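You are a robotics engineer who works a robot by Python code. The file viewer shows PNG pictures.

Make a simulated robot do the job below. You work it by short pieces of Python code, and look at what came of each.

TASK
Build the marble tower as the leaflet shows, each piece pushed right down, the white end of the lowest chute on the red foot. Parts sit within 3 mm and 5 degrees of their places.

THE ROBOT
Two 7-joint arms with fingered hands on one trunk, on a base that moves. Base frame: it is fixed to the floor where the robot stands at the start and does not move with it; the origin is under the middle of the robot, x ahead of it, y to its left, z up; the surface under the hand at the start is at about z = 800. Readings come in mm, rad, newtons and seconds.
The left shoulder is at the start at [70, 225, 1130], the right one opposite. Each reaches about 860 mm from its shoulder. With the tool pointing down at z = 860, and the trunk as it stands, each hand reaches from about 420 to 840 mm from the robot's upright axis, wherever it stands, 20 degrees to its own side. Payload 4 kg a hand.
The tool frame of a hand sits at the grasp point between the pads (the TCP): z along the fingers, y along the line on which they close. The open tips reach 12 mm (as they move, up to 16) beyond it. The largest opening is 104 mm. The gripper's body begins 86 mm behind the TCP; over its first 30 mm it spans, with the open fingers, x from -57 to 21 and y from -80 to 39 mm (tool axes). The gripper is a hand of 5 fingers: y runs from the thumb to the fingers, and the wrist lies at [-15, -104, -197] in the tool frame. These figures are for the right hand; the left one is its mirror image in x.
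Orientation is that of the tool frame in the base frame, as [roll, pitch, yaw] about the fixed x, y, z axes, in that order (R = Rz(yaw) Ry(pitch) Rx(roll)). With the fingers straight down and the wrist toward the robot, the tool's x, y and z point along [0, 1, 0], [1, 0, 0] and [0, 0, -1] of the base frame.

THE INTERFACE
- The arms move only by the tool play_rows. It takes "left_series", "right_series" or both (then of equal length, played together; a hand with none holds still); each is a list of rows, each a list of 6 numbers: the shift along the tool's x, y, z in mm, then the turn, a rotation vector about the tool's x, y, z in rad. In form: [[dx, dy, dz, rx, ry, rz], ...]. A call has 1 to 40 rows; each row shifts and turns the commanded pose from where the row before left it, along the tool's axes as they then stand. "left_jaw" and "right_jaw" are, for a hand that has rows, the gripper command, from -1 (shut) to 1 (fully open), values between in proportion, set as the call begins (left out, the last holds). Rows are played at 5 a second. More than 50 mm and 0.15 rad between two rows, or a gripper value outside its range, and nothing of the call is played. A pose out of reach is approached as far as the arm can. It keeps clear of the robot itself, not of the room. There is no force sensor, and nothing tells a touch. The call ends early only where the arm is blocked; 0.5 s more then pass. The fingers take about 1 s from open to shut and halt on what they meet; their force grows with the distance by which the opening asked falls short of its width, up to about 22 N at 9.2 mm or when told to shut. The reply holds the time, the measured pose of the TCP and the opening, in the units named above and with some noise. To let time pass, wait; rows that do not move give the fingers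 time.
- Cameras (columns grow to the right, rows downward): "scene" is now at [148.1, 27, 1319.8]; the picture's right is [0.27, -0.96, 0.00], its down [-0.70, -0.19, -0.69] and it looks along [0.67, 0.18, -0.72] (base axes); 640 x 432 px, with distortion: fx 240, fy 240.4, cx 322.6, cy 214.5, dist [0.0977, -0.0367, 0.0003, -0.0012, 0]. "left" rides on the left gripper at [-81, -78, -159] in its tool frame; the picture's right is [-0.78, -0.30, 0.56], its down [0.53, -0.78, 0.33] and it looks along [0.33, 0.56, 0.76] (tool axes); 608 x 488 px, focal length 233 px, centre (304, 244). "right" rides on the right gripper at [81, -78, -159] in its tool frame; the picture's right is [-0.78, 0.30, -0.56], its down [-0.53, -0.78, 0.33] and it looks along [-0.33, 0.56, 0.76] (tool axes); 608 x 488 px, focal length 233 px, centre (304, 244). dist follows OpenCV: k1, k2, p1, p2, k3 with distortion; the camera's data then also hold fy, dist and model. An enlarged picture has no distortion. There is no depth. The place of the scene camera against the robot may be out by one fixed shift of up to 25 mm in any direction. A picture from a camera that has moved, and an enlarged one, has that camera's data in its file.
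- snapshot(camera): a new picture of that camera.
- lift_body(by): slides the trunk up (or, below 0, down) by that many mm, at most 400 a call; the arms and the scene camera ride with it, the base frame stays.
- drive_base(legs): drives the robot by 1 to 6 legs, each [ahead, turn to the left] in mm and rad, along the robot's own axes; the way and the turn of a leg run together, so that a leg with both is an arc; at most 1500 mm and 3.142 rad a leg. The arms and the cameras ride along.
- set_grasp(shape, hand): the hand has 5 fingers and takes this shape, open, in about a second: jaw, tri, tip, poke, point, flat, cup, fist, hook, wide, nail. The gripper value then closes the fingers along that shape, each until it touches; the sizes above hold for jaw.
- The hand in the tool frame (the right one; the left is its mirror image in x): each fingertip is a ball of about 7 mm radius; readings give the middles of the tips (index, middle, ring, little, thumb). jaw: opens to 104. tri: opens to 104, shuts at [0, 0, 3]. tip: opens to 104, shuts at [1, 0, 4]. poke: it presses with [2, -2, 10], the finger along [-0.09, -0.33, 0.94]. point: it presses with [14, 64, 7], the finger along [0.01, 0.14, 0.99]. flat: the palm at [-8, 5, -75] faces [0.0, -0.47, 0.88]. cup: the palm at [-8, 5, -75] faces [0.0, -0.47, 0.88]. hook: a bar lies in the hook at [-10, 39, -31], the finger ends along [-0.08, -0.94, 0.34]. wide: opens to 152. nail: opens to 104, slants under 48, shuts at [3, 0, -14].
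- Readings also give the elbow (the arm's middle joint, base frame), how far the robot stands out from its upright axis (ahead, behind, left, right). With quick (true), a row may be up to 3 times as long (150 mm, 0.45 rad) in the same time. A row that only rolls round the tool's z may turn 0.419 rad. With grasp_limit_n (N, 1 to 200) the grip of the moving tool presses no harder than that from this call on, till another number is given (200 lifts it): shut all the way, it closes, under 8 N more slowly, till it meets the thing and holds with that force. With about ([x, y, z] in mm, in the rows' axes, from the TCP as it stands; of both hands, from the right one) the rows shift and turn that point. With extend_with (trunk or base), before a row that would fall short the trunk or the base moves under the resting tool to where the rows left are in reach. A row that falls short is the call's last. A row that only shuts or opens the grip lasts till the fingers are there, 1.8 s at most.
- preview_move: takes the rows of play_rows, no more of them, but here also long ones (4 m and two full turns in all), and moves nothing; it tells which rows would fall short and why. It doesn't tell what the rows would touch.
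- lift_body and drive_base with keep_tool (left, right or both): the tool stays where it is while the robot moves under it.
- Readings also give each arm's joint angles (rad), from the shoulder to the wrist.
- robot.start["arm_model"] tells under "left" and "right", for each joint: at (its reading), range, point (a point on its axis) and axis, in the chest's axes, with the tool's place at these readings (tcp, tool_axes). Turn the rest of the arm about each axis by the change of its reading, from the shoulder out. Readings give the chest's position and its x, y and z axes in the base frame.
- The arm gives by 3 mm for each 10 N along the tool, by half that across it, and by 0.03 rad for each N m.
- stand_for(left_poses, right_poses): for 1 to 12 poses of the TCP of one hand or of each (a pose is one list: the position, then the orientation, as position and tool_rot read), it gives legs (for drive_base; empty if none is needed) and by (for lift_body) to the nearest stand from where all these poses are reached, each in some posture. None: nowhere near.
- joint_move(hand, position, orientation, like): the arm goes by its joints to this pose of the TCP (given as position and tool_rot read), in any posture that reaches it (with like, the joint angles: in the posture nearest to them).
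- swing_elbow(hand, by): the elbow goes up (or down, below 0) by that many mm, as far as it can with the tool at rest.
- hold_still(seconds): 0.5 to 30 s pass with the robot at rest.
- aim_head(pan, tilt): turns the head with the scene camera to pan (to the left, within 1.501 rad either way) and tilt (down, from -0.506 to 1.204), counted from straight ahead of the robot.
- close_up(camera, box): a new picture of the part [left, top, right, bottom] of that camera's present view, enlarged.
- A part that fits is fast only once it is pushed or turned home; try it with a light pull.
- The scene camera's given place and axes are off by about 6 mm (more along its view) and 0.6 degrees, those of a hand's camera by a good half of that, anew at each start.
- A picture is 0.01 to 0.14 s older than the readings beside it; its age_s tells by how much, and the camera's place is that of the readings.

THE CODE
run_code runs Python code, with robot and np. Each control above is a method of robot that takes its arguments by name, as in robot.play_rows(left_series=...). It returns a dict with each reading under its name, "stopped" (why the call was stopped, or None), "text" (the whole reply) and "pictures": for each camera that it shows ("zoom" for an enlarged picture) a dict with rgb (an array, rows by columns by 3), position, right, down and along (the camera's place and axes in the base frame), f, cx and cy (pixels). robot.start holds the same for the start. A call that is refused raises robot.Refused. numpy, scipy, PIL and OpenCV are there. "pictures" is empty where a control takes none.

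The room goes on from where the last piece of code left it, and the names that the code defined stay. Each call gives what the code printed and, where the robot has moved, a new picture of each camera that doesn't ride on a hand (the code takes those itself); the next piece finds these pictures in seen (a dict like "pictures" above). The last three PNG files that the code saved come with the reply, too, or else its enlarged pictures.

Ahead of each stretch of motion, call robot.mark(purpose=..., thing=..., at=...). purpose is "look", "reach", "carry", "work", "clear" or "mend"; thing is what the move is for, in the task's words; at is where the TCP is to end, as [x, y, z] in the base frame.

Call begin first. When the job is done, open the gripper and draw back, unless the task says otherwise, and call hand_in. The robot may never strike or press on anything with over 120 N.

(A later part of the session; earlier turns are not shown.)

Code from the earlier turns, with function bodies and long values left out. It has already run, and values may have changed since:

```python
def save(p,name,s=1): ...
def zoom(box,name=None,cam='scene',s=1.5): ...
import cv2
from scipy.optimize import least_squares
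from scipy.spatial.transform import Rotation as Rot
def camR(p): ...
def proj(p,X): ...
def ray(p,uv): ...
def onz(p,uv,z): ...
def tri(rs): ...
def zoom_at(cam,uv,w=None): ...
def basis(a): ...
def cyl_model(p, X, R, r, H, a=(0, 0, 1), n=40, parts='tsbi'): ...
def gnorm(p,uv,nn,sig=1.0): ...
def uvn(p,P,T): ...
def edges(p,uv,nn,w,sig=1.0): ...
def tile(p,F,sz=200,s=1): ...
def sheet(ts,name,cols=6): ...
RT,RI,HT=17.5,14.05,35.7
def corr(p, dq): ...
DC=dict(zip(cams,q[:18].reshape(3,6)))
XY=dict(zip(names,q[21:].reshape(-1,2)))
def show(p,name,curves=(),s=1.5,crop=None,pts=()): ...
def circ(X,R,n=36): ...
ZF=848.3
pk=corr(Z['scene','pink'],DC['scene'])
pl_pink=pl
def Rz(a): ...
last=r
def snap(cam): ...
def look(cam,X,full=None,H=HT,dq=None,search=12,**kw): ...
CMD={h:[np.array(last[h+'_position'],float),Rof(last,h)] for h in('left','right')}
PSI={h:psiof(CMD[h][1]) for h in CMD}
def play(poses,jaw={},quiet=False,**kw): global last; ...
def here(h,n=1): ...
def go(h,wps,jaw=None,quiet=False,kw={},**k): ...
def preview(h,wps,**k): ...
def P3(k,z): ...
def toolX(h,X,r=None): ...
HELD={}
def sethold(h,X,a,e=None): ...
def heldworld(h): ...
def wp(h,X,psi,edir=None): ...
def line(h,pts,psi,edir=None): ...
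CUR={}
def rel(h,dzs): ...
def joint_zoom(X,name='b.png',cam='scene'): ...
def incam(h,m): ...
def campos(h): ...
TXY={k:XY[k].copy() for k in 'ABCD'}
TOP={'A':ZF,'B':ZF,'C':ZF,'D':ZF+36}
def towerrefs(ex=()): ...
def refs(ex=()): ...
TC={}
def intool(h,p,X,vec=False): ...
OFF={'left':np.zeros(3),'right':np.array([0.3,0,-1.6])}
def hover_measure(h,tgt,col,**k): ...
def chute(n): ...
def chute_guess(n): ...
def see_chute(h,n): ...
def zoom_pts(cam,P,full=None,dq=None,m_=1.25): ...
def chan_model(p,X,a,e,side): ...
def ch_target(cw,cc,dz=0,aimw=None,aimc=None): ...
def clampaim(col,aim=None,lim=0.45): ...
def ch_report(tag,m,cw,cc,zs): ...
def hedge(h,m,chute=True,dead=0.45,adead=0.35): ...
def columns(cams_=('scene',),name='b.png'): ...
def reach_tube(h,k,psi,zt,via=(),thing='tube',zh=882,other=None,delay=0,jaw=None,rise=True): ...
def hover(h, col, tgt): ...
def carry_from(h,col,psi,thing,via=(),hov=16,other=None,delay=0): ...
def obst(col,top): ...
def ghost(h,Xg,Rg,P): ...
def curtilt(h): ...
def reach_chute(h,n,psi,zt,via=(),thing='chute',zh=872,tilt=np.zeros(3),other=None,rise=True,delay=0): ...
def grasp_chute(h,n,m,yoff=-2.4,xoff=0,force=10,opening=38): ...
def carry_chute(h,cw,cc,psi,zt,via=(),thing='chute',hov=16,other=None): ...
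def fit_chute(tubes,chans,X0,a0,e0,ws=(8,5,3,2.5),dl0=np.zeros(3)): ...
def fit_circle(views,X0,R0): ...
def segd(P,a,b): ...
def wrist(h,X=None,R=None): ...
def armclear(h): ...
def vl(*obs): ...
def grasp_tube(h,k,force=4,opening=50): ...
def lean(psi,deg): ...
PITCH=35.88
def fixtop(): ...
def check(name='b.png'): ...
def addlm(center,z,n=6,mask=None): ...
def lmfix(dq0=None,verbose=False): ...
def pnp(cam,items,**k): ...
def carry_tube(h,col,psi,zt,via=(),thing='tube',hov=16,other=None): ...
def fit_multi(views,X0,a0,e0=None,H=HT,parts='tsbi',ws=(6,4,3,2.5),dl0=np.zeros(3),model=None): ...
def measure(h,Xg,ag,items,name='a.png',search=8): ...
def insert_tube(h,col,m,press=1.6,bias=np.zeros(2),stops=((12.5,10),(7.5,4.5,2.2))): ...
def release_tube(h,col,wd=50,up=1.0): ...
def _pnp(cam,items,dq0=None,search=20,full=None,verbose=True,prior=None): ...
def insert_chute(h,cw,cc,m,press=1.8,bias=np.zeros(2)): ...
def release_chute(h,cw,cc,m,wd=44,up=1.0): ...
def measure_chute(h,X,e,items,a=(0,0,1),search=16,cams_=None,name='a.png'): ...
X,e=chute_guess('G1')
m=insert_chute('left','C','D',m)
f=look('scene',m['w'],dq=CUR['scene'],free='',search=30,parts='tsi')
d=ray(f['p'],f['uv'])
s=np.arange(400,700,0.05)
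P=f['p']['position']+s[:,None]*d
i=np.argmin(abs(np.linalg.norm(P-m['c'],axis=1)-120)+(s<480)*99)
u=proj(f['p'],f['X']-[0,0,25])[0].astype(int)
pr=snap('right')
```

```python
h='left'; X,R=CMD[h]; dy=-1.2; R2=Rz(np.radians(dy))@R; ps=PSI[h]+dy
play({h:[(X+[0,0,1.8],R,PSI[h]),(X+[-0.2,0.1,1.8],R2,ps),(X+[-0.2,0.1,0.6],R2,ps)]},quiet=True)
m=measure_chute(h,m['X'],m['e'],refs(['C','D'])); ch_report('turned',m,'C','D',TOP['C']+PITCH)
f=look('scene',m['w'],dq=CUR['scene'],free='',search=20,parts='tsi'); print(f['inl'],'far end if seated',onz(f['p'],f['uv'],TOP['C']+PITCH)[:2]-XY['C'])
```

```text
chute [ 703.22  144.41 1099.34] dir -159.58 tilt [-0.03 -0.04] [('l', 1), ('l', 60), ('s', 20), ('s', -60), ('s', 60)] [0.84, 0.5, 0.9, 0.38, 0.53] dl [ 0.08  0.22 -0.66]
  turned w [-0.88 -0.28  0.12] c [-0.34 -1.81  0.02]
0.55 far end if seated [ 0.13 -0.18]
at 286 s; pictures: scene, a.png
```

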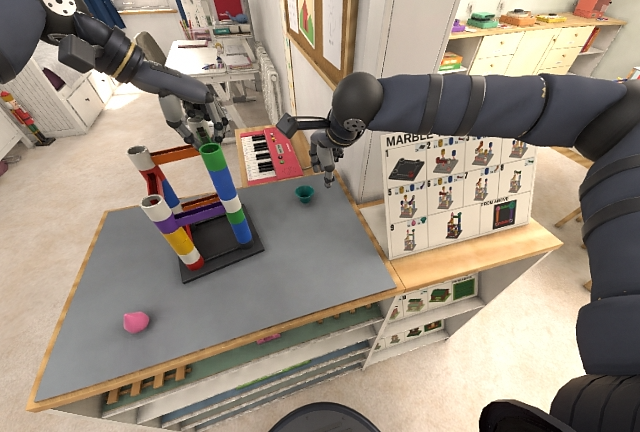

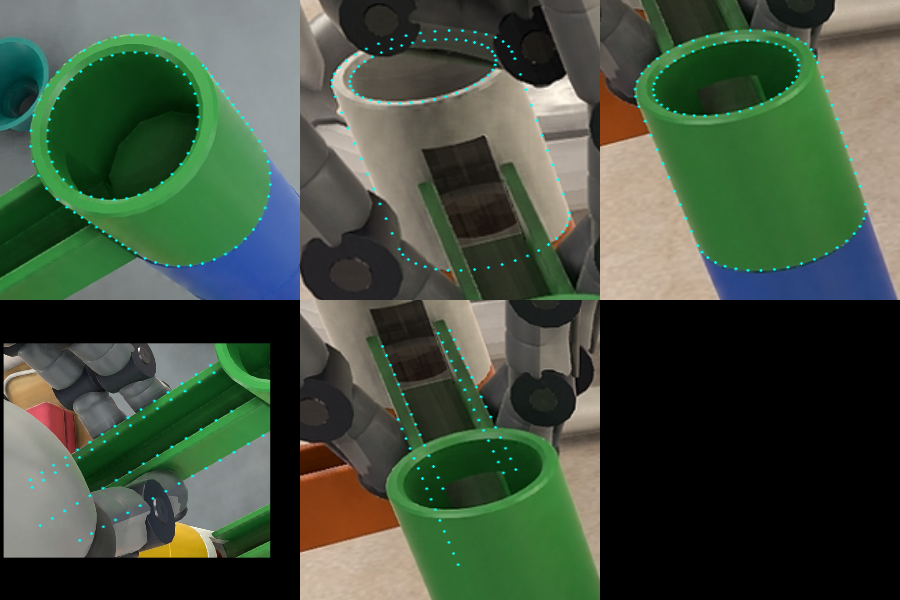

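```python
X,R=CMD[h]; play({h:[(X+[0.3,0.8,0.2],R,PSI[h])]},quiet=True)
m=measure_chute(h,m['X'],m['e'],refs(['C','D'])); ch_report('shifted',m,'C','D',TOP['C']+PITCH)
assert max(np.linalg.norm(m['w'][:2]-XY['C']),np.linalg.norm(m['c'][:2]-XY['D']))<2.2
robot.mark(purpose='clear',thing='green chute',at=[704,143,1150])
m=release_chute('left','C','D',m,up=0.6)
# the cap's shape, from the two earlier pictures and the present one
pkn=corr(zoom_at('scene',proj(corr(snap('scene'),CUR['scene']),[485,319,838])[0]),CUR['scene'])
def cap_model(p,X,a,Hc=14.,Ht=44.5,rt=2.0,n=30):
    # X: centre of the collar's underside
    v=p['position']-X; h_=v@a; vh=v-a*h_; D=np.linalg.norm(vh); e1=vh/D; e2=np.cross(a,e1); t0=np.arccos(min(RT/D,.95)); P=[];T=[]
    U=lambda ts:np.cos(ts)[:,None]*e1+np.sin(ts)[:,None]*e2; V=lambda ts:-np.sin(ts)[:,None]*e1+np.cos(ts)[:,None]*e2
    ts=np.linspace(-t0,t0,n*2); P.append(X+a*0.3+(RT-.1)*U(ts)); T.append(V(ts))
    for s in(1,-1):
        hs=np.linspace(1,Hc-1,10); P.append(X+RT*U(np.array([s*t0]))+hs[:,None]*a); T.append(np.tile(a,(10,1)))
    Ha=Hc+(Ht-Hc)*RT/(RT-rt); k=RT/(Ha-Hc); c=np.clip(-k*(h_-Ha)/D,-0.999,0.999); t1=np.arccos(c)
    for s in(1,-1):
        ts=s*np.linspace(t0,t1,10); P.append(X+a*Hc+RT*U(ts)); T.append(V(ts))
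        b=X+a*Hc+RT*U(np.array([s*t1]))[0]; tp=X+a*Ht+rt*U(np.array([s*t1]))[0]; fr=np.linspace(.03,.97,n)[:,None]; P.append(b+fr*(tp-b)); T.append(np.tile((tp-b)/np.linalg.norm(tp-b),(n,1)))
    ts=np.linspace(0,2*np.pi,10,endpoint=False); P.append(X+a*Ht+rt*U(ts)); T.append(V(ts))
    return np.vstack(P),np.vstack(T)
q=np.array([485.3,319.2,819.1,14,45.,2.0]); up=np.array([0,0,1.])
for w in(10,6,4,3):
    E=[]
    for p in(pkn,pk,pl_pink):
        uv,nn=uvn(p,*cap_model(p,q[:3],up,*q[3:])); ed,ok,g=edges(p,uv,nn,w); E.append((p,ed,nn,ok))
    q=least_squares(lambda q:np.concatenate([((proj(p,cap_model(p,q[:3],up,*q[3:])[0])-ed)*nn).sum(1)[ok] for p,ed,nn,ok in E]),q,loss='cauchy',f_scale=1.).x
print(q); CAP=q[3:].copy(); capX=q[:3].copy()
for p,n_ in((pkn,'b.png'),(pl_pink,'c.png')):
    u=proj(p,q[:3]+[0,0,18])[0].astype(int); show(p,n_,[cap_model(p,q[:3],up,*CAP)[0]],s=2.5,crop=(max(u[0]-140,0),max(u[1]-140,0),u[0]+140,u[1]+140))
```

```text
chute [ 703.47  145.01 1099.44] dir -159.71 tilt [-0.04 -0.02] [('l', 1), ('l', 60), ('s', 19), ('s', -60), ('s', 60)] [0.85, 0.49, 0.85, 0.38, 0.47] dl [-0.07  0.11 -0.86]
  shifted w [-0.58  0.19  0.22] c [-0.14 -1.08  0.13]
 chute [ 703.5   145.23 1099.11] dir -159.74 tilt [-0.12  0.12] [('l', 1), ('l', 60), ('s', 20), ('s', -60), ('s', 60)] [0.92, 0.49, 0.9, 0.35, 0.55] dl [ 0.04  0.28 -0.68]
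  released w [-0.54  0.39 -0.08] c [-0.13 -0.83 -0.23]
[485.41 319.29 818.66  14.6   45.5    2.22]
at 288 s; pictures: scene, a.png, b.png, c.png
```

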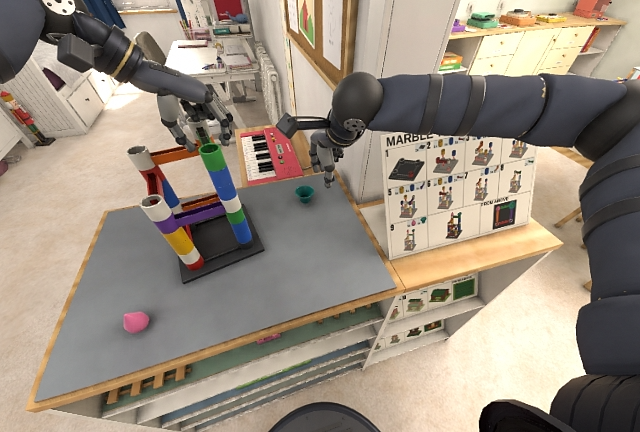

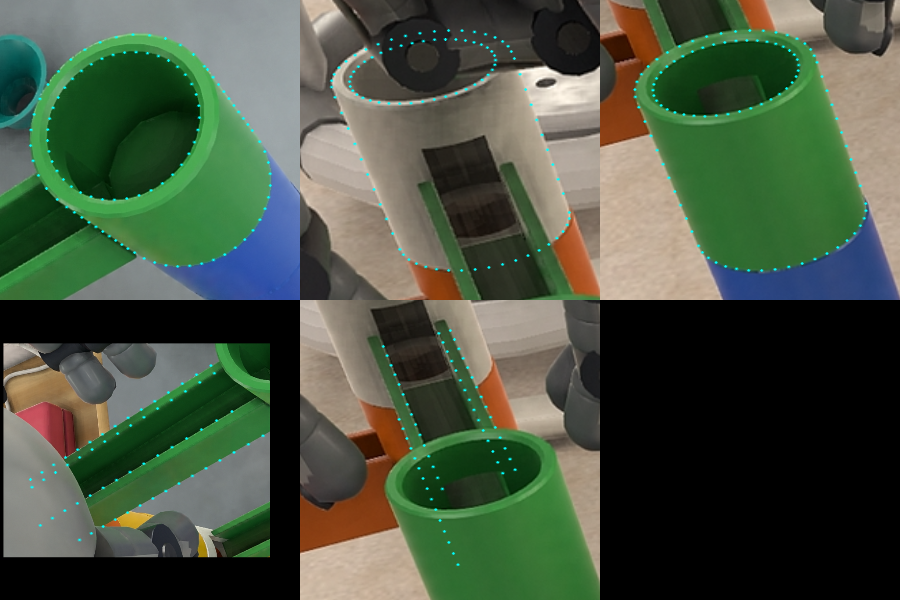

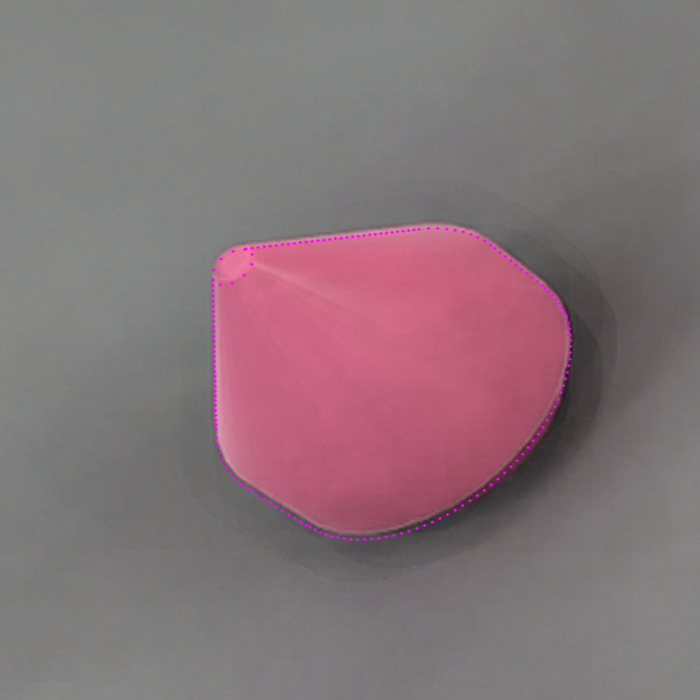

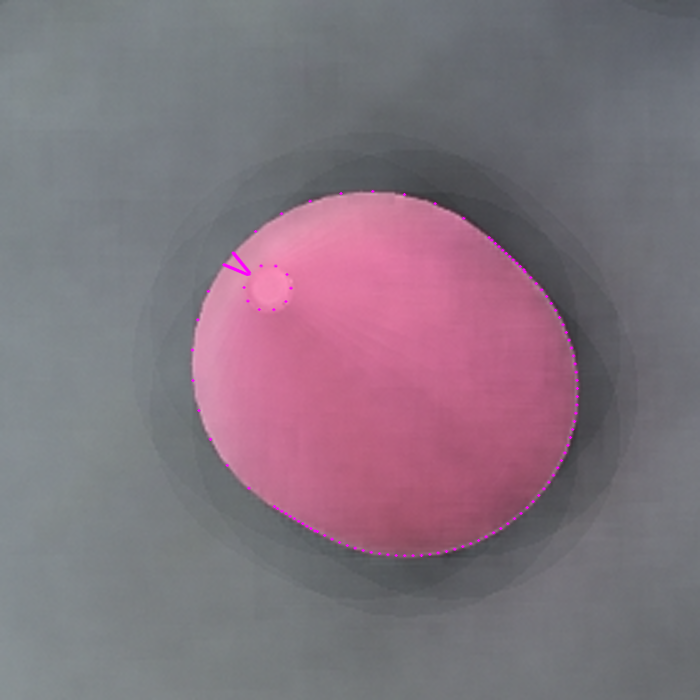

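```python
XY['pink']=capX[:2]; h='left'; X0=CMD[h][0]
w=[([X0[0],X0[1],1150],PSI[h],curtilt(h)),([505,305,1135],-50),(P3('pink',950),-45),(P3('pink',878),-45)]
tx=preview(h,w+[(P3('pink',830),-45),(P3('pink',1150),-45),(P3('C',1155),-25),(P3('C',1108),-25)],v=49); print(tx.split('\n')[0]); assert tx.startswith('every')
robot.mark(purpose='reach',thing='pink cap',at=[*map(float,XY['pink']),830])
go(h,w,rnd=30); check()
NLEV={'A':5,'B':6,'C':7,'D':7}
def audit(name='c.png'):
    full=snap('scene'); ts=[]
    for k in 'ABCD':
        for n in range(0,NLEV[k]+1):
            X=np.r_[XY[k],ZF+PITCH*n]; Hh=25.5 if n==0 else HT
            fc=corr(full,CUR['scene']); p=corr(zoom_at('scene',proj(fc,X-[0,0,18])[0]),CUR['scene'])
            g=np.arange(-4,4.01,0.25); best=(-1,)
            parts='tsbi' if n==NLEV[k] else 'sb'
            P,T,K=cyl_model(p,X,RT,RI,Hh,(0,0,1),30,parts); uv,nn=uvn(p,P,T)
            J=np.stack([proj(p,P+d)-uv for d in([1,0,0],[0,1,0])],-1); dd=np.stack(np.meshgrid(g,g),-1).reshape(-1,2)
            sc=np.minimum(gnorm(p,uv[None]+np.einsum('nij,mj->mni',J,dd),nn[None],1.0),12).mean(1); d=dd[sc.argmax()]
            for w_ in(2.5,2):
                ed,ok,gg=edges(p,uv+J@d,nn,w_); ok&=gg>2.5
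                d=least_squares(lambda d:np.r_[((uv+J@d-ed)*nn).sum(1)[ok],d*0.05],d,loss='cauchy',f_scale=.6).x
            inl=(abs(((uv+J@d-ed)*nn).sum(1))<1)&ok
            print(' ',k,n,d,'%.1f mm'%np.linalg.norm(d),'sides %.2f arc %.2f'%(inl[K=='s'].mean(),inl[K=='b'].mean()))
            t=tile(p,dict(X=X+[*d,0],R=RT,r=RI,H=Hh,a=np.array([0,0,1.]),parts=parts),160); cv2.putText(t,k+str(n),(3,14),0,.5,(0,255,0)); ts.append(t)
        ts+=[np.zeros_like(ts[0])]*(7-NLEV[k])
    sheet(ts,name,8)
audit(); z=zoom([100,125,310,300],'a.png')
```

```text
every row is in reach
 t291.5 l pos [486.9 320.1 877.3] err [ 1.49  0.81 -0.7 ] rot [-0.26  0.31  0.21] w 44.4 q [ 1.73  1.51 -1.94  2.22  1.6  -0.76 -0.23] elb [ 164.  566. 1128.]
  refs 20
   A s L5 [ 0.69 -0.18] 0.98
   B s L6 [-0.85 -0.2 ] 0.82
   C s L7 [-0.66  0.33] 0.78
   D s L7 [-0.52 -0.79] 0.92
  A 0 [-0.57 -0.26] 0.6 mm sides 0.90 arc 0.90
  A 1 [-0.22  0.33] 0.4 mm sides 1.00 arc 0.93
  A 2 [0.33 0.24] 0.4 mm sides 1.00 arc 0.93
  A 3 [0.64 0.21] 0.7 mm sides 0.87 arc 0.83
  A 4 [ 1.04 -0.53] 1.2 mm sides 0.70 arc 0.77
  A 5 [ 0.73 -0.16] 0.7 mm sides 1.00 arc 1.00
  B 0 [-0.56 -0.66] 0.9 mm sides 0.23 arc 0.40
  B 1 [ 2.7  -1.97] 3.3 mm sides 0.37 arc 0.30
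  B 2 [-1.71  0.51] 1.8 mm sides 0.23 arc 0.37
  B 3 [-0.17  0.68] 0.7 mm sides 0.53 arc 0.67
  B 4 [0.37 0.44] 0.6 mm sides 0.63 arc 0.37
  B 5 [ 0.51 -0.16] 0.5 mm sides 0.83 arc 0.47
  B 6 [-0.78 -0.15] 0.8 mm sides 0.73 arc 0.80
  C 0 [-7.76  1.45] 7.9 mm sides 0.40 arc 0.13
  C 1 [-4.4  -1.22] 4.6 mm sides 0.33 arc 0.57
  C 2 [-1.    2.84] 3.0 mm sides 0.50 arc 0.17
  C 3 [-6.37  0.49] 6.4 mm sides 0.43 arc 0.17
  C 4 [-3.72  1.04] 3.9 mm sides 0.47 arc 0.13
  C 5 [-7.96 -0.15] 8.0 mm sides 0.50 arc 0.10
  C 6 [2.73 1.1 ] 2.9 mm sides 0.50 arc 0.53
  C 7 [-0.93  0.28] 1.0 mm sides 0.93 arc 0.63
  D 0 [-0.57 -0.14] 0.6 mm sides 0.80 arc 0.83
  D 1 [-0.61 -0.26] 0.7 mm sides 1.00 arc 1.00
  D 2 [-0.87 -0.64] 1.1 mm sides 1.00 arc 0.60
  D 3 [-0.53  0.03] 0.5 mm sides 0.83 arc 1.00
  D 4 [-0.38 -0.78] 0.9 mm sides 0.63 arc 0.80
  D 5 [-0.84 -0.89] 1.2 mm sides 0.90 arc 0.97
  D 6 [-1.63 -1.34] 2.1 mm sides 0.53 arc 0.83
  D 7 [-0.44 -0.74] 0.9 mm sides 0.80 arc 0.87
at 292 s; pictures: scene, b.png, c.png, a.png
```

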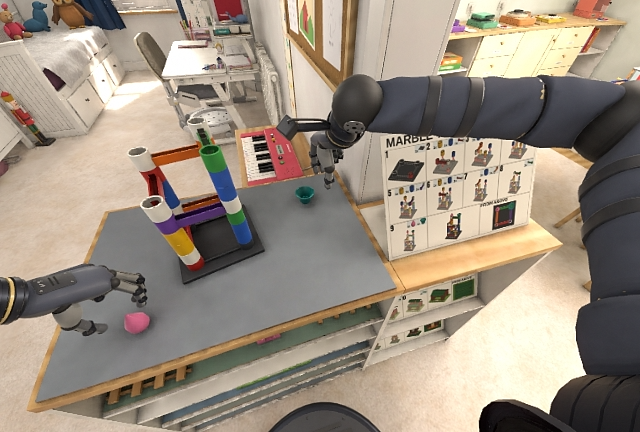

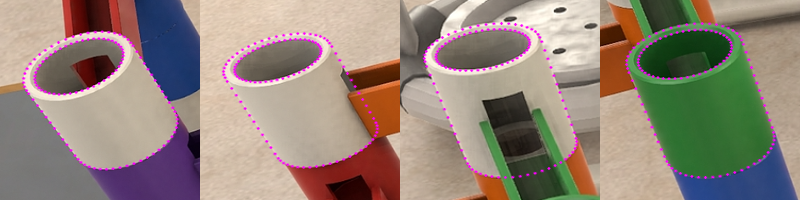

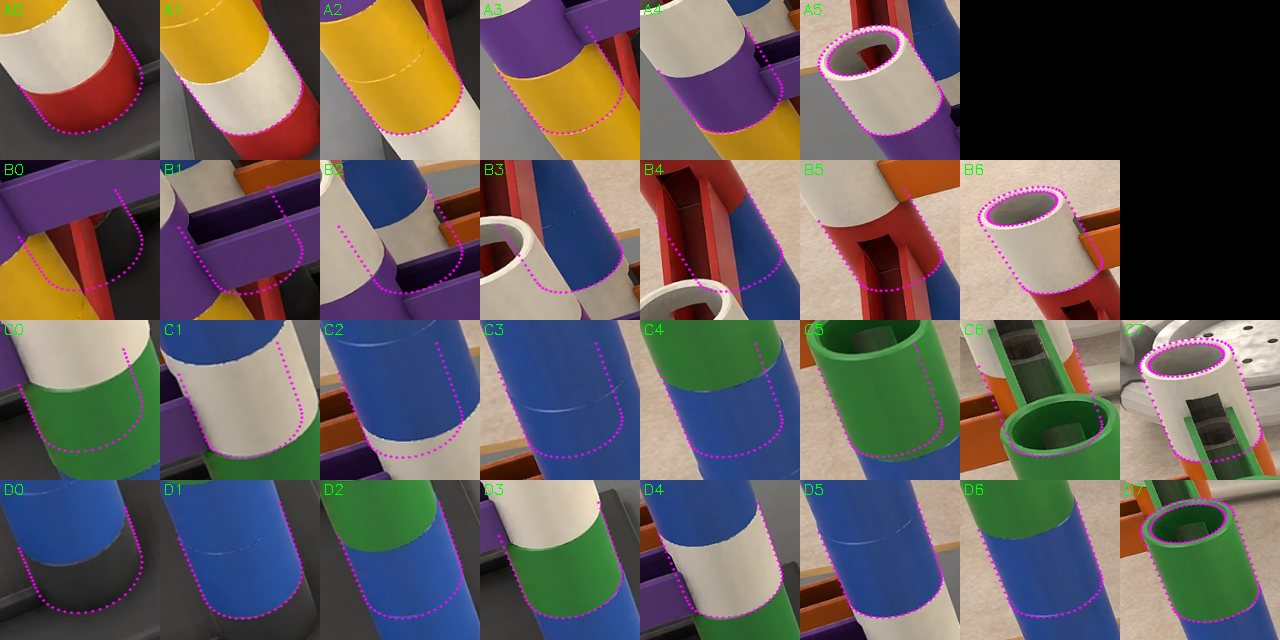

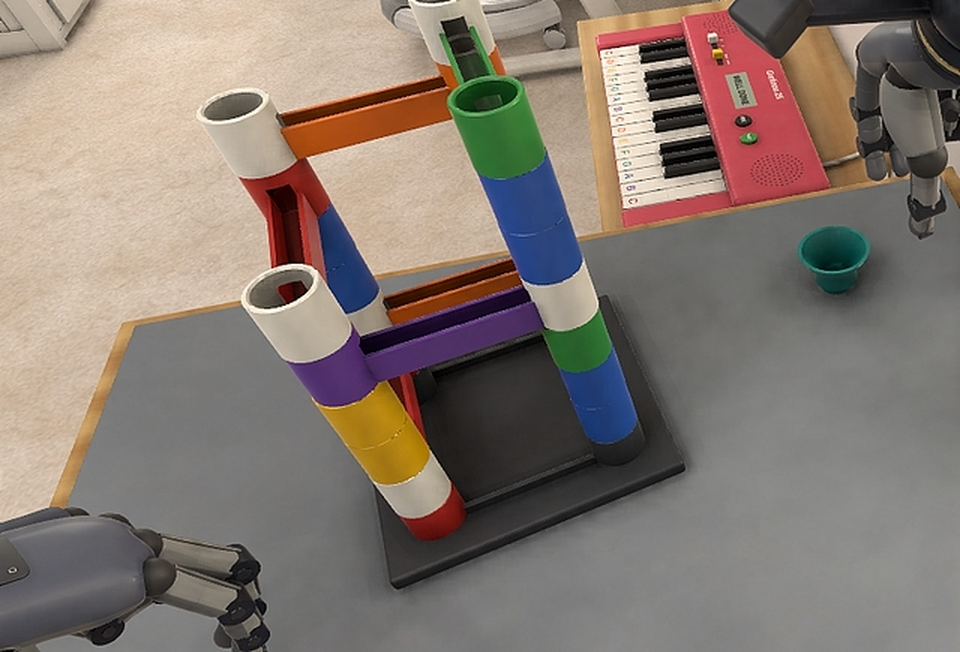

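```python
def audit(cam='scene',cols='ABCD',name='c.png',dq=None,rng=4):
    full=snap(cam); ts=[]; dq=CUR[cam] if dq is None else dq; W,Hh_=full['rgb'].shape[1],full['rgb'].shape[0]
    for k in cols:
        row=[]
        for n in range(0,NLEV[k]+1):
            X=np.r_[XY[k],ZF+PITCH*n]; Hh=25.5 if n==0 else HT; fc=corr(full,dq); parts='tsbi' if n==NLEV[k] and k not in CAPPED else 'sb'
            if (X-fc['position'])@fc['along']<40: continue
            P,T,K=cyl_model(fc,X,RT,RI,Hh,(0,0,1),30,parts); uv=proj(fc,P)
            if uv.min()<2 or uv[:,0].max()>W-2 or uv[:,1].max()>Hh_-2: continue
            p=zoom_pts(cam,P,full,dq,1.6); g=np.arange(-rng,rng+.01,0.25); uv,nn=uvn(p,P,T)
            J=np.stack([proj(p,P+d)-uv for d in([1,0,0],[0,1,0])],-1); dd=np.stack(np.meshgrid(g,g),-1).reshape(-1,2)
            sc=np.minimum(gnorm(p,uv[None]+np.einsum('nij,mj->mni',J,dd),nn[None],1.0),12).mean(1); d=dd[sc.argmax()]
            for w_ in(2.5,2):
                ed,ok,gg=edges(p,uv+J@d,nn,w_); ok&=gg>2.5
                d=least_squares(lambda d:np.r_[((uv+J@d-ed)*nn).sum(1)[ok],d*0.05],d,loss='cauchy',f_scale=.6).x
            inl=(abs(((uv+J@d-ed)*nn).sum(1))<1.3)&ok
            print(' ',cam[0],k,n,d,'%.1f mm'%np.linalg.norm(d),'sides %.2f arc %.2f'%(inl[K=='s'].mean(),inl[K=='b'].mean()))
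            t=tile(p,dict(X=X+[*d,0],R=RT,r=RI,H=Hh,a=np.array([0,0,1.]),parts=parts),160); cv2.putText(t,k+str(n),(3,14),0,.5,(0,255,0)); row.append(t)
        if row: ts+=row+[np.zeros_like(row[0])]*(8-len(row))
    if ts: sheet(ts,name,8)
CAPPED=set()
audit('right','CD',dq=DC['right'],rng=5)
def find(cam,model,X,a,dq=None,search=24,full=None,ext=45):
    full=full or snap(cam); dq=DC[cam] if dq is None else dq; X=np.array(X,float); a=np.array(a,float)
    P,T=model(corr(full,dq),X,a); p=zoom_pts(cam,P,full,dq,2.2); uv,nn=uvn(p,P,T)
    g=np.arange(-search,search+1,2.); dd=np.stack(np.meshgrid(g,g),-1).reshape(-1,2)
    sc=np.minimum(gnorm(p,uv[None]+dd[:,None],nn[None],2.0),8).mean(1); d=ray(p,proj(p,X)[0]+dd[sc.argmax()])
    return p,p['position']+d*np.linalg.norm(X-p['position'])
capm=lambda p,X,a:cap_model(p,X,a,*CAP)
def hand_fit(h,model,X,a,search=24,dq=None):
    p,X=find(h,model,X,a,search=search,dq=dq); m=fit_multi([(p,0)],X,a,model=model,ws=(9,6,4,3,2.5)); m['X']=m['X']+m['dl']; m['p']=p
    m['t']=intool(h,p,m['X']); m['ta']=intool(h,p,m['a'],True); print(' hand',m['X'],'tilt',m['a'][:2]*57.3,m['inl'],'tool',m['t']); return m
m=hand_fit('left',capm,capX,[0,0,1]); sheet(m['tiles'],'a.png',1)
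```

```text
r C 0 [ 1.03 -0.14] 1.0 mm sides 0.87 arc 0.73
  r C 1 [0.34 0.37] 0.5 mm sides 0.77 arc 0.97
  r C 2 [0.68 1.24] 1.4 mm sides 0.47 arc 0.67
  r C 3 [ 1.12 -0.01] 1.1 mm sides 0.77 arc 0.47
  r D 0 [ 0.81 -0.19] 0.8 mm sides 0.90 arc 0.93
  r D 1 [ 1.2  -0.11] 1.2 mm sides 1.00 arc 0.93
 hand [485.73 320.28 818.08] tilt [-0.26  0.04] [0.97] tool [ 0.51  1.83 58.77]
at 292 s; pictures: c.png, a.png
```

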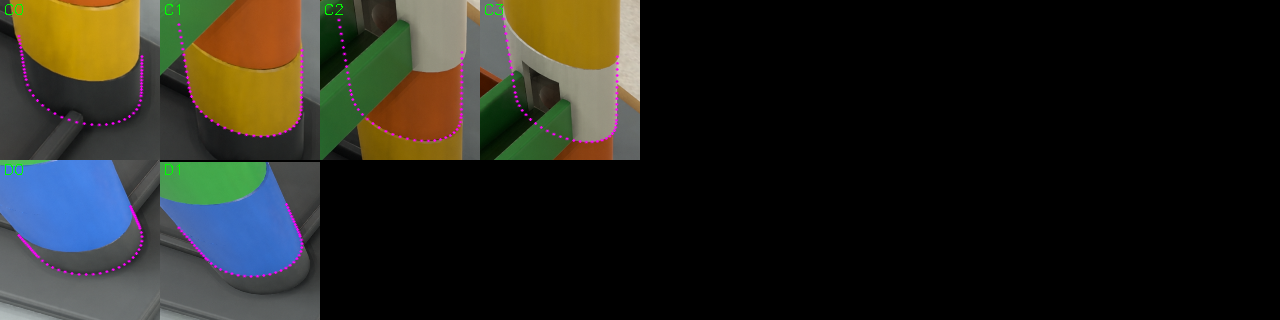

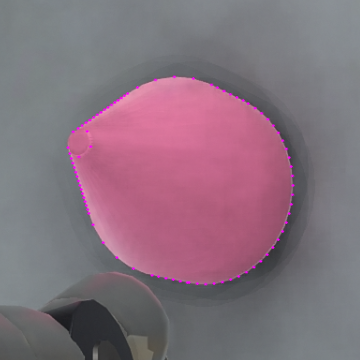

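```python
h='left'; d=m['t']+7.5*m['ta']-[-0.3,-1.3,3.5]; Xg=CMD[h][0]+CMD[h][1]@d; print(Xg-CMD[h][0],Xg); assert np.linalg.norm(d[:2])<6 and Xg[2]>828
go(h,[(Xg+[0,0,25],PSI[h]),(Xg,PSI[h])],jaw=50,v=20,vend=6,rnd=8,quiet=True)
play({h:here(h)},{h:0},grasp_limit_n=4); print(last['left_fingertips'])
m=hand_fit(h,capm,m['X'],[0,0,1]); sheet(m['tiles'],'a.png',1); HELD[h]=dict(X=m['t'],a=m['ta'],e=None); OFF[h]=m['X']-heldworld(h)[0]; print(OFF[h])
z=zoom([85,285,191,357],'b.png')
```

```text
[  2.69  -1.67 -47.77] [488.1  317.62 830.23]
 t294.1 l pos [488.8 317.4 830.2] err [ 0.7  -0.22 -0.03] rot [-0.26  0.31  0.21] w 28.1 q [ 1.62  1.46 -2.    2.17  1.5  -0.63 -0.21] elb [ 181.  565. 1124.]
[[-9.3, 20.4, 4.4], [8.6, 20.7, 4.2], [25.0, -7.3, -57.0], [36.8, -8.0, -63.9], [0.2, -23.6, 3.2]]
 hand [486.51 319.42 817.85] tilt [-0.33 -0.07] [0.83] tool [-0.27 -0.91 11.91]
[-0.76  1.35 -0.47]
at 294 s; pictures: scene, a.png, b.png
```

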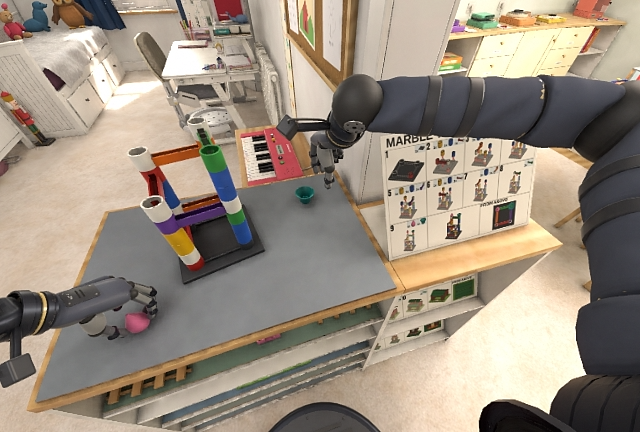

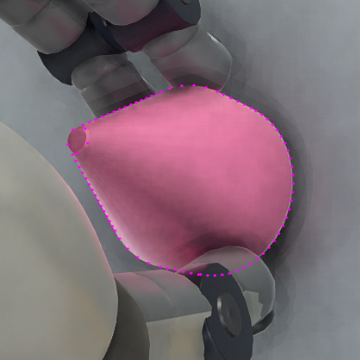

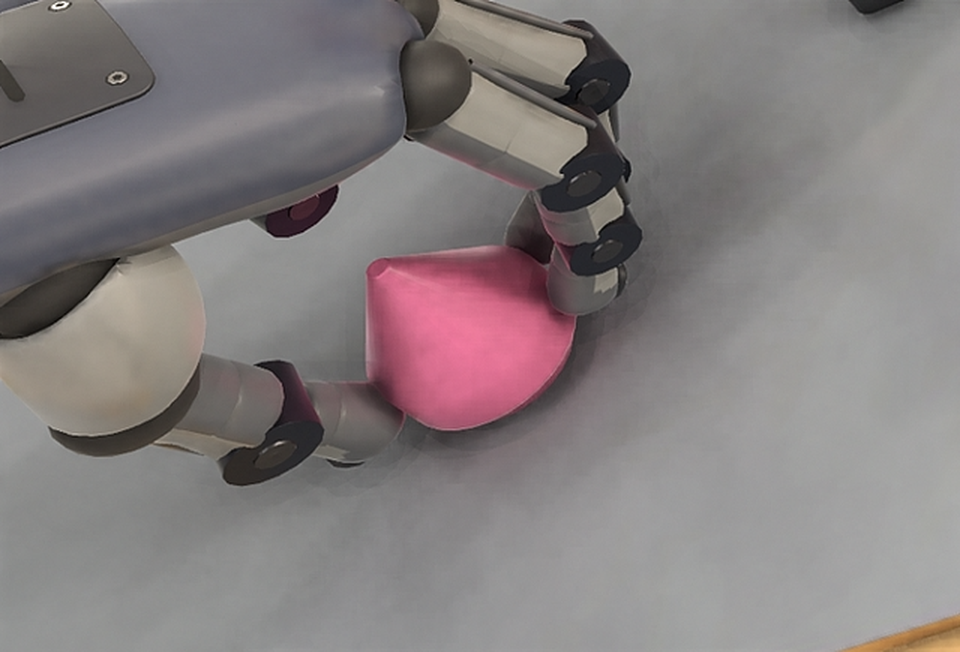

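```python
def measure_model(h,model,col,Xg=None,ag=None,name='a.png',search=20):
    CUR[h],ob=pnp(h,refs([col]),search=12,verbose=False,prior=np.array([.0015]*3+[1.0]*3)); CUR['scene']=DC['scene']=lmfix()[0]
    if Xg is None:
        p=corr(snap(h),CUR[h]); Rt=camR(p)@TC[h][1].T; Xg=p['position']+Rt@(HELD_T[h][0]-TC[h][0]); ag=Rt@HELD_T[h][1]
    mh=hand_fit(h,model,Xg,ag,search=search,dq=CUR[h]); HELD_T[h]=(mh['t'],mh['ta'])
    ps,Xs=find('scene',model,mh['X'],mh['a'],dq=CUR['scene'],search=14)
    m=fit_multi([(mh['p'],0),(ps,0)],Xs,mh['a'],model=model,dl0=mh['X']-Xs); sheet(m['tiles'],name,2)
    print(' meas',m['X']-P3(col,TOP[col]),'tilt',m['a'][:2]*57.3,m['inl'],'dl',m['dl'],'refs',[o[0] for o in ob]); return m
HELD_T={'left':(m['t'],m['ta'])}
h='left'; tgt=np.r_[clampaim('C',lim=.8),TOP['C']+17]; X,ps,t=wp(h,tgt-0.5*OFF[h],-45); X0=CMD[h][0]
w=[([X0[0],X0[1],1000],PSI[h]),([530,305,1165],-45),([X[0],X[1],1165],ps,t),(X,ps,t)]
tx=preview(h,w+[(X-[0,0,22],ps,t)]); print(tx.split('\n')[0]); assert tx.startswith('every')
robot.mark(purpose='carry',thing='pink cap',at=[float(X[0]),float(X[1]),float(X[2]-17)])
go(h,w,rnd=30); m=measure_model(h,capm,'C',search=30)
```

```text
every row is in reach
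 t298.2 l pos [ 763.3  163.2 1126. ] err [ 1.59 -1.36 -2.4 ] rot [-0.24  0.11 -0.08] w 27.9 q [ 1.93  0.43 -1.61  1.02  1.99 -1.21 -0.27] elb [ 432.  382. 1241.]
 hand [ 760.05  164.17 1114.85] tilt [1.22 1.03] [0.77] tool [-0.11 -0.92 11.79]
 meas [-0.55 -1.17 16.7 ] tilt [1.23 1.03] [0.78, 0.59] dl [ 0.2  -0.27 -1.04] refs ['B', 'D']
at 298 s; pictures: scene, a.png
```

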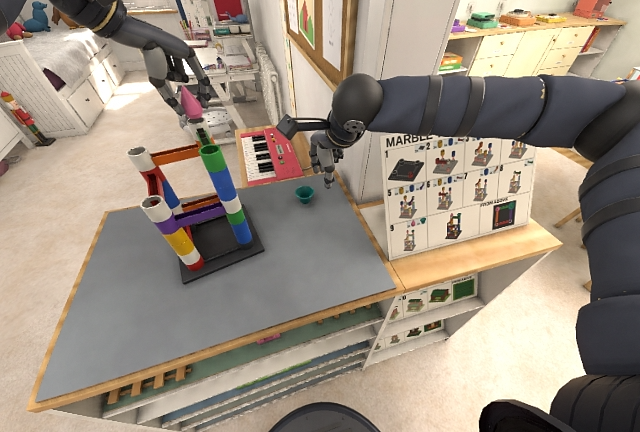

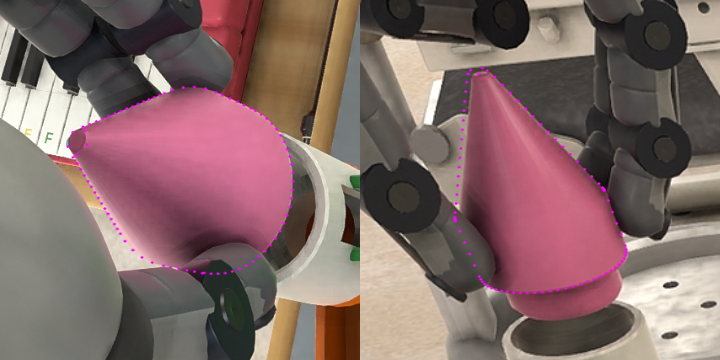

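```python
def insert_model(h,col,model,m,dz0=0,press=1.4,stops=((13.5,11.5,10.5),(8,5,2.2))):
    zs=TOP[col]; psi=PSI[h]; xy=clampaim(col,lim=0.6); pt=lambda dz: np.r_[xy,zs+dz]
    hedge(h,m,False,adead=0.5)
    for dzs in stops:
        play({h:line(h,[pt(dz) for dz in dzs],psi)},quiet=True); dz=dzs[-1]
        m=measure_model(h,model,col); print(' at',dz,'is %.2f'%(m['X'][2]-zs),m['X'][:2]-xy)
        if m['X'][2]-zs>dz+2.5 or np.linalg.norm(m['X'][:2]-xy)>2.6: raise RuntimeError('not sliding in')
        hedge(h,m,False,dead=0.55,adead=1.0)
    play({h:line(h,[pt(dz) for dz in (0.7,-press)],psi)},quiet=True)
    m=measure_model(h,model,col); print(' pressed: is %.2f'%(m['X'][2]-zs),m['X'][:2]-XY[col])
    if abs(m['X'][2]-zs)>1.1: raise RuntimeError('not seated')
    return m
robot.mark(purpose='work',thing='pink cap',at=[*map(float,XY['C']),1111])
m=insert_model('left','C',capm,m)
assert np.linalg.norm(m['X'][:2]-XY['C'])<2
robot.mark(purpose='clear',thing='pink cap',at=[*map(float,XY['C']),1190])
play({'left':rel('left',[0,0.7,0.7])},{'left':52},quiet=True)
m=measure_model('left',capm,'C',m['X'],m['a']); CAPPED.add('C')
audit('left','BC',dq=CUR['left'])
```

```text
hand [ 761.39  166.67 1109.3 ] tilt [-0.65  0.03] [0.74] tool [ 0.38 -0.97 11.95]
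 meas [8.32 3.57 7.45] tilt [1.5  0.85] [0.63, 0.78] dl [-5.63 -2.92 -0.65] refs ['B', 'D']
 at 10.5 is 7.45 [8.44 3.5 ]
Traceback (most recent call last):
  File "code104", line 14, in <module>
    m=insert_model('left','C',capm,m)
  File "code104", line 7, in insert_model
    if m['X'][2]-zs>dz+2.5 or np.linalg.norm(m['X'][:2]-xy)>2.6: raise RuntimeError('not sliding in')
                                                                 ^^^^^^^^^^^^^^^^^^^^^^^^^^^^^^^^^^^^
RuntimeError: not sliding in
at 299 s; pictures: scene, a.png
```

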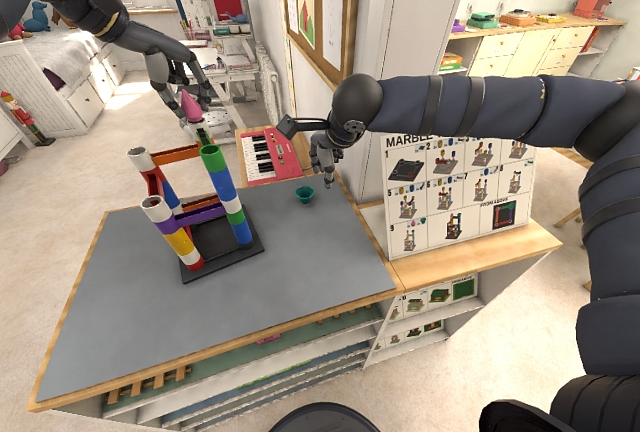

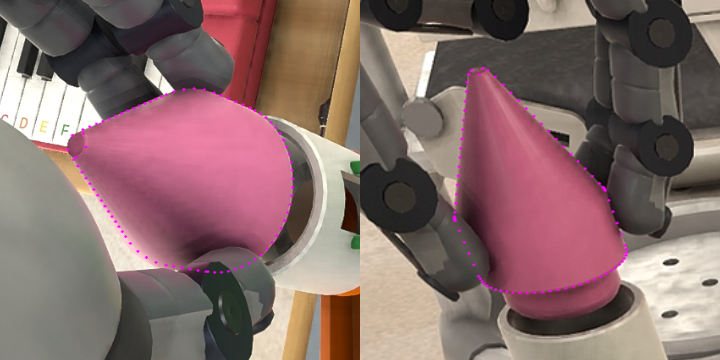

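```python
def scene_dir(model,X,a):
    ps,Xs=find('scene',model,X,a,dq=CUR['scene'],search=14); d=Xs-ps['position']; u,v,d=basis(d); q=np.zeros(2)
    for w in(5,3,2.5):
        uv,nn=uvn(ps,*model(ps,Xs+u*q[0]+v*q[1],a)); ed,ok,g=edges(ps,uv,nn,w)
        fr=lambda q:((proj(ps,model(ps,Xs+u*q[0]+v*q[1],a)[0])-ed)*nn).sum(1)[ok]
        q=least_squares(fr,q,loss='cauchy',f_scale=1.2).x
    Xs=Xs+u*q[0]+v*q[1]; d=Xs-ps['position']; d/=np.linalg.norm(d); Xs=ps['position']+d*((X-ps['position'])@d)
    uv=proj(ps,model(ps,Xs,a)[0]); c=(uv.max(0)+uv.min(0))/2; k=360/(np.ptp(uv,axis=0).max()*1.8); M=np.array([[k,0,180-k*c[0]],[0,k,180-k*c[1]]]); o=cv2.warpAffine(np.ascontiguousarray(ps['rgb']),M,(360,360),flags=cv2.INTER_AREA)
    for x in (uv@M[:,:2].T+M[:,2])[::2]: cv2.circle(o,(int(x[0]*16),int(x[1]*16)),12,(0,255,255),-1,cv2.LINE_AA,4)
    return Xs,float((abs(fr(q))<1.3).sum()/len(ok)),o,ps
def measure_model(h,model,col,Xg=None,ag=None,name='a.png',search=20):
    CUR[h],ob=pnp(h,refs([col]),search=12,verbose=False,prior=np.array([.0015]*3+[1.0]*3)); CUR['scene']=DC['scene']=lmfix()[0]
    if Xg is None:
        p=corr(snap(h),CUR[h]); Rt=camR(p)@TC[h][1].T; Xg=p['position']+Rt@(HELD_T[h][0]-TC[h][0]); ag=Rt@HELD_T[h][1]
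    mh=hand_fit(h,model,Xg,ag,search=search,dq=CUR[h]); HELD_T[h]=(mh['t'],mh['ta'])
    Xs,inl,t,ps=scene_dir(model,mh['X'],mh['a']); sheet(mh['tiles']+[t],name,2)
    m=dict(X=Xs if inl>0.35 else mh['X'],a=mh['a'],e=None,ps=ps)
    print(' meas',m['X']-P3(col,TOP[col]),'tilt',m['a'][:2]*57.3,mh['inl'],round(inl,2),'dl',mh['X']-Xs,'refs',[o[0] for o in ob]); return m
m=measure_model('left',capm,'C')
for c in('left','scene'):
    g=look(c,np.r_[TXY['C'],TOP['C']],dq=CUR[c],free='',search=14); print(c,'socket',onz(g['p'],g['uv'],TOP['C'])[:2]-XY['C'],g['inl'],TXY['C']-XY['C'])
```

```text
hand [ 762.95  166.33 1106.09] tilt [1.62 0.73] [0.68] tool [ 1.22  0.38 15.16]
 meas [3.34 1.92 9.46] tilt [1.62 0.73] [0.68] 0.73 dl [-0.71 -1.21 -2.64] refs ['B', 'D']
left socket [-1.08  0.28] 0.485 [-0.66  0.33]
scene socket [-0.31  0.55] 0.62 [-0.66  0.33]
at 299 s; pictures: a.png
```

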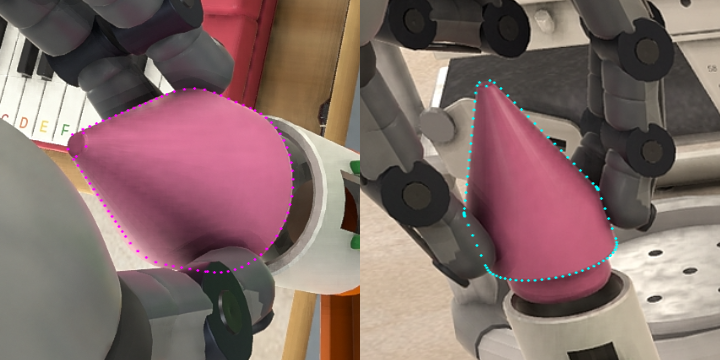

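```python
def fit2(views,model,X0,a0,ws=(9,6,4,3)):
    X0=np.array(X0,float); a0=np.array(a0,float)
    def pts(p,q,i):
        X=X0+q[:3]; a=Rot.from_rotvec(q[3:6]*0.01).as_matrix()@a0; P,T=model(p,X,a); c=P.mean(0); return c+(P-c)*(1+0.01*q[6+i]),T
    q=np.zeros(8)
    for w in ws:
        E=[]
        for i,p in enumerate(views):
            uv,nn=uvn(p,*pts(p,q,i)); ed,ok,g=edges(p,uv,nn,w if i==0 else max(w*.6,2.5)); E.append((p,ed,nn,ok))
        fr=lambda q:[((proj(p,pts(p,q,i)[0])-ed)*nn).sum(1)[ok] for i,(p,ed,nn,ok) in enumerate(E)]
        q=least_squares(lambda q:np.r_[np.concatenate(fr(q)),q[:3]/5,q[3:6]/5,q[6:]/2],q,loss='cauchy',f_scale=1.0).x
    inl=[round(float((abs(rr)<1.2).sum()/len(x[3])),2) for rr,x in zip(fr(q),E)]; ts=[]
    for i,p in enumerate(views):
        uv=proj(p,pts(p,q,i)[0]); c=(uv.max(0)+uv.min(0))/2; k=420/(np.ptp(uv,axis=0).max()*1.7); M=np.array([[k,0,210-k*c[0]],[0,k,210-k*c[1]]]); o=cv2.warpAffine(np.ascontiguousarray(p['rgb']),M,(420,420),flags=cv2.INTER_AREA)
        for x in (uv@M[:,:2].T+M[:,2])[::2]: cv2.circle(o,(int(x[0]*16),int(x[1]*16)),12,(0,255,255),-1,cv2.LINE_AA,4)
        ts.append(o)
    return dict(X=X0+q[:3],a=Rot.from_rotvec(q[3:6]*0.01).as_matrix()@a0,e=None,inl=inl,tiles=ts,sc=q[6:])
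def measure_model(h,model,col,Xg=None,ag=None,name='a.png',search=20):
    CUR[h],ob=pnp(h,refs([col]),search=12,verbose=False,prior=np.array([.0015]*3+[1.0]*3)); CUR['scene']=DC['scene']=lmfix()[0]
    if Xg is None:
        p=corr(snap(h),CUR[h]); Rt=camR(p)@TC[h][1].T; Xg=p['position']+Rt@(HELD_T[h][0]-TC[h][0]); ag=Rt@HELD_T[h][1]
    ph,Xh=find(h,model,Xg,ag,dq=CUR[h],search=search); ps,Xs=find('scene',model,Xh,ag,dq=CUR['scene'],search=14)
    X,err=tri([(p['position'],(x-p['position'])/np.linalg.norm(x-p['position'])) for p,x in((ph,Xh),(ps,Xs))])
    if np.linalg.norm(X-Xh)>4: X=Xh
    m=fit2([ph,ps],model,X,ag); sheet(m['tiles'],name,2); m['ps']=ps
    print(' meas',m['X']-P3(col,TOP[col]),'tilt',m['a'][:2]*57.3,m['inl'],'scale',m['sc'],'tool',intool(h,ph,m['X']),'refs',[o[0] for o in ob]); return m
HELD_T['left']=(np.array([-0.2,-0.9,11.85]),HELD['left']['a'])
m=measure_model('left',capm,'C'); m=measure_model('left',capm,'C',m['X'],m['a']); print(heldworld('left')[0]-P3('C',TOP['C']))
```

```text
meas [-0.24  0.59 10.91] tilt [1.29 0.67] [0.71, 0.86] scale [-2.36 -1.69] tool [-0.86 -1.56 11.06] refs ['B', 'D']
 meas [-0.33  0.56 10.96] tilt [1.48 0.77] [0.75, 0.86] scale [-2.54 -1.72] tool [-0.95 -1.6  11.01] refs ['B', 'D']
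[-0.12  0.06 10.5 ]
at 299 s; pictures: a.png
```

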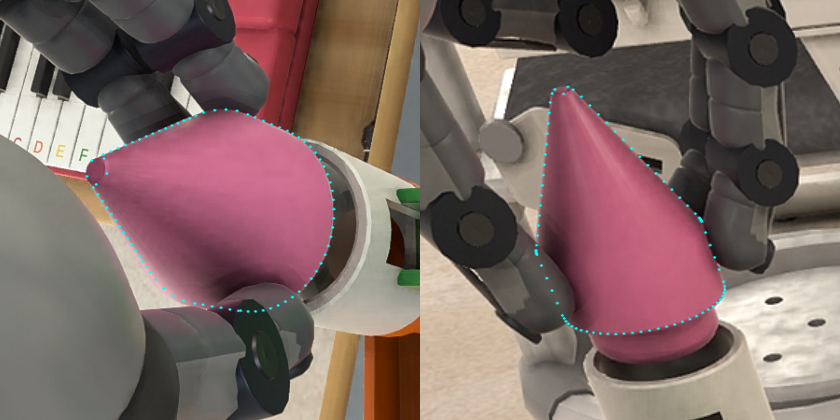

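```python
m=insert_model('left','C',capm,m,stops=((8.5,5,2.2),))
assert np.linalg.norm(m['X'][:2]-XY['C'])<2
robot.mark(purpose='clear',thing='pink cap',at=[*map(float,XY['C']),1190])
play({'left':rel('left',[0,0.7,0.7])},{'left':52},quiet=True)
m=measure_model('left',capm,'C',m['X'],m['a']); CAPPED.add('C')
audit('left','BC',dq=CUR['left'])
```

```text
meas [-0.49  0.98  2.11] tilt [0.79 0.47] [0.58, 0.86] scale [-0.63 -1.4 ] tool [-1.6  -1.98 11.25] refs ['B', 'D']
 at 2.2 is 2.11 [-0.37  0.92]
 meas [-0.34  0.78  0.29] tilt [-0.83 -0.15] [0.72, 0.79] scale [-0.55 -1.45] tool [-0.16 -1.29 11.26] refs ['B', 'D']
 pressed: is 0.29 [-0.34  0.78]
 meas [-0.71  0.45  0.2 ] tilt [-0.77 -0.23] [0.82, 0.62] scale [-0.45 -0.85] tool [-0.86 -1.48 11.44] refs ['B', 'D']
  l B 0 [-1.03 -0.78] 1.3 mm sides 0.17 arc 0.53
  l B 1 [-1.04  0.36] 1.1 mm sides 0.60 arc 0.53
  l B 2 [-0.39  1.17] 1.2 mm sides 0.77 arc 0.73
  l B 3 [-0.72  0.24] 0.8 mm sides 0.43 arc 0.93
  l B 4 [-3.21 -3.54] 4.8 mm sides 0.43 arc 0.07
  l B 5 [ 0.06 -0.46] 0.5 mm sides 0.23 arc 0.47
  l B 6 [-1.44 -0.36] 1.5 mm sides 0.97 arc 0.67
  l C 0 [-1.57 -0.9 ] 1.8 mm sides 0.43 arc 0.47
  l C 1 [-2.3  -0.51] 2.4 mm sides 0.17 arc 0.50
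  l C 2 [ 1.47 -0.37] 1.5 mm sides 0.43 arc 0.33
  l C 3 [-1.59 -1.  ] 1.9 mm sides 0.60 arc 0.50
  l C 4 [-1.   -1.42] 1.7 mm sides 0.37 arc 0.67
  l C 5 [-1.37 -1.  ] 1.7 mm sides 0.30 arc 0.47
  l C 6 [-1.29 -0.77] 1.5 mm sides 0.33 arc 0.33
  l C 7 [-0.47  0.44] 0.6 mm sides 0.77 arc 0.47
at 303 s; pictures: scene, a.png, c.png
```

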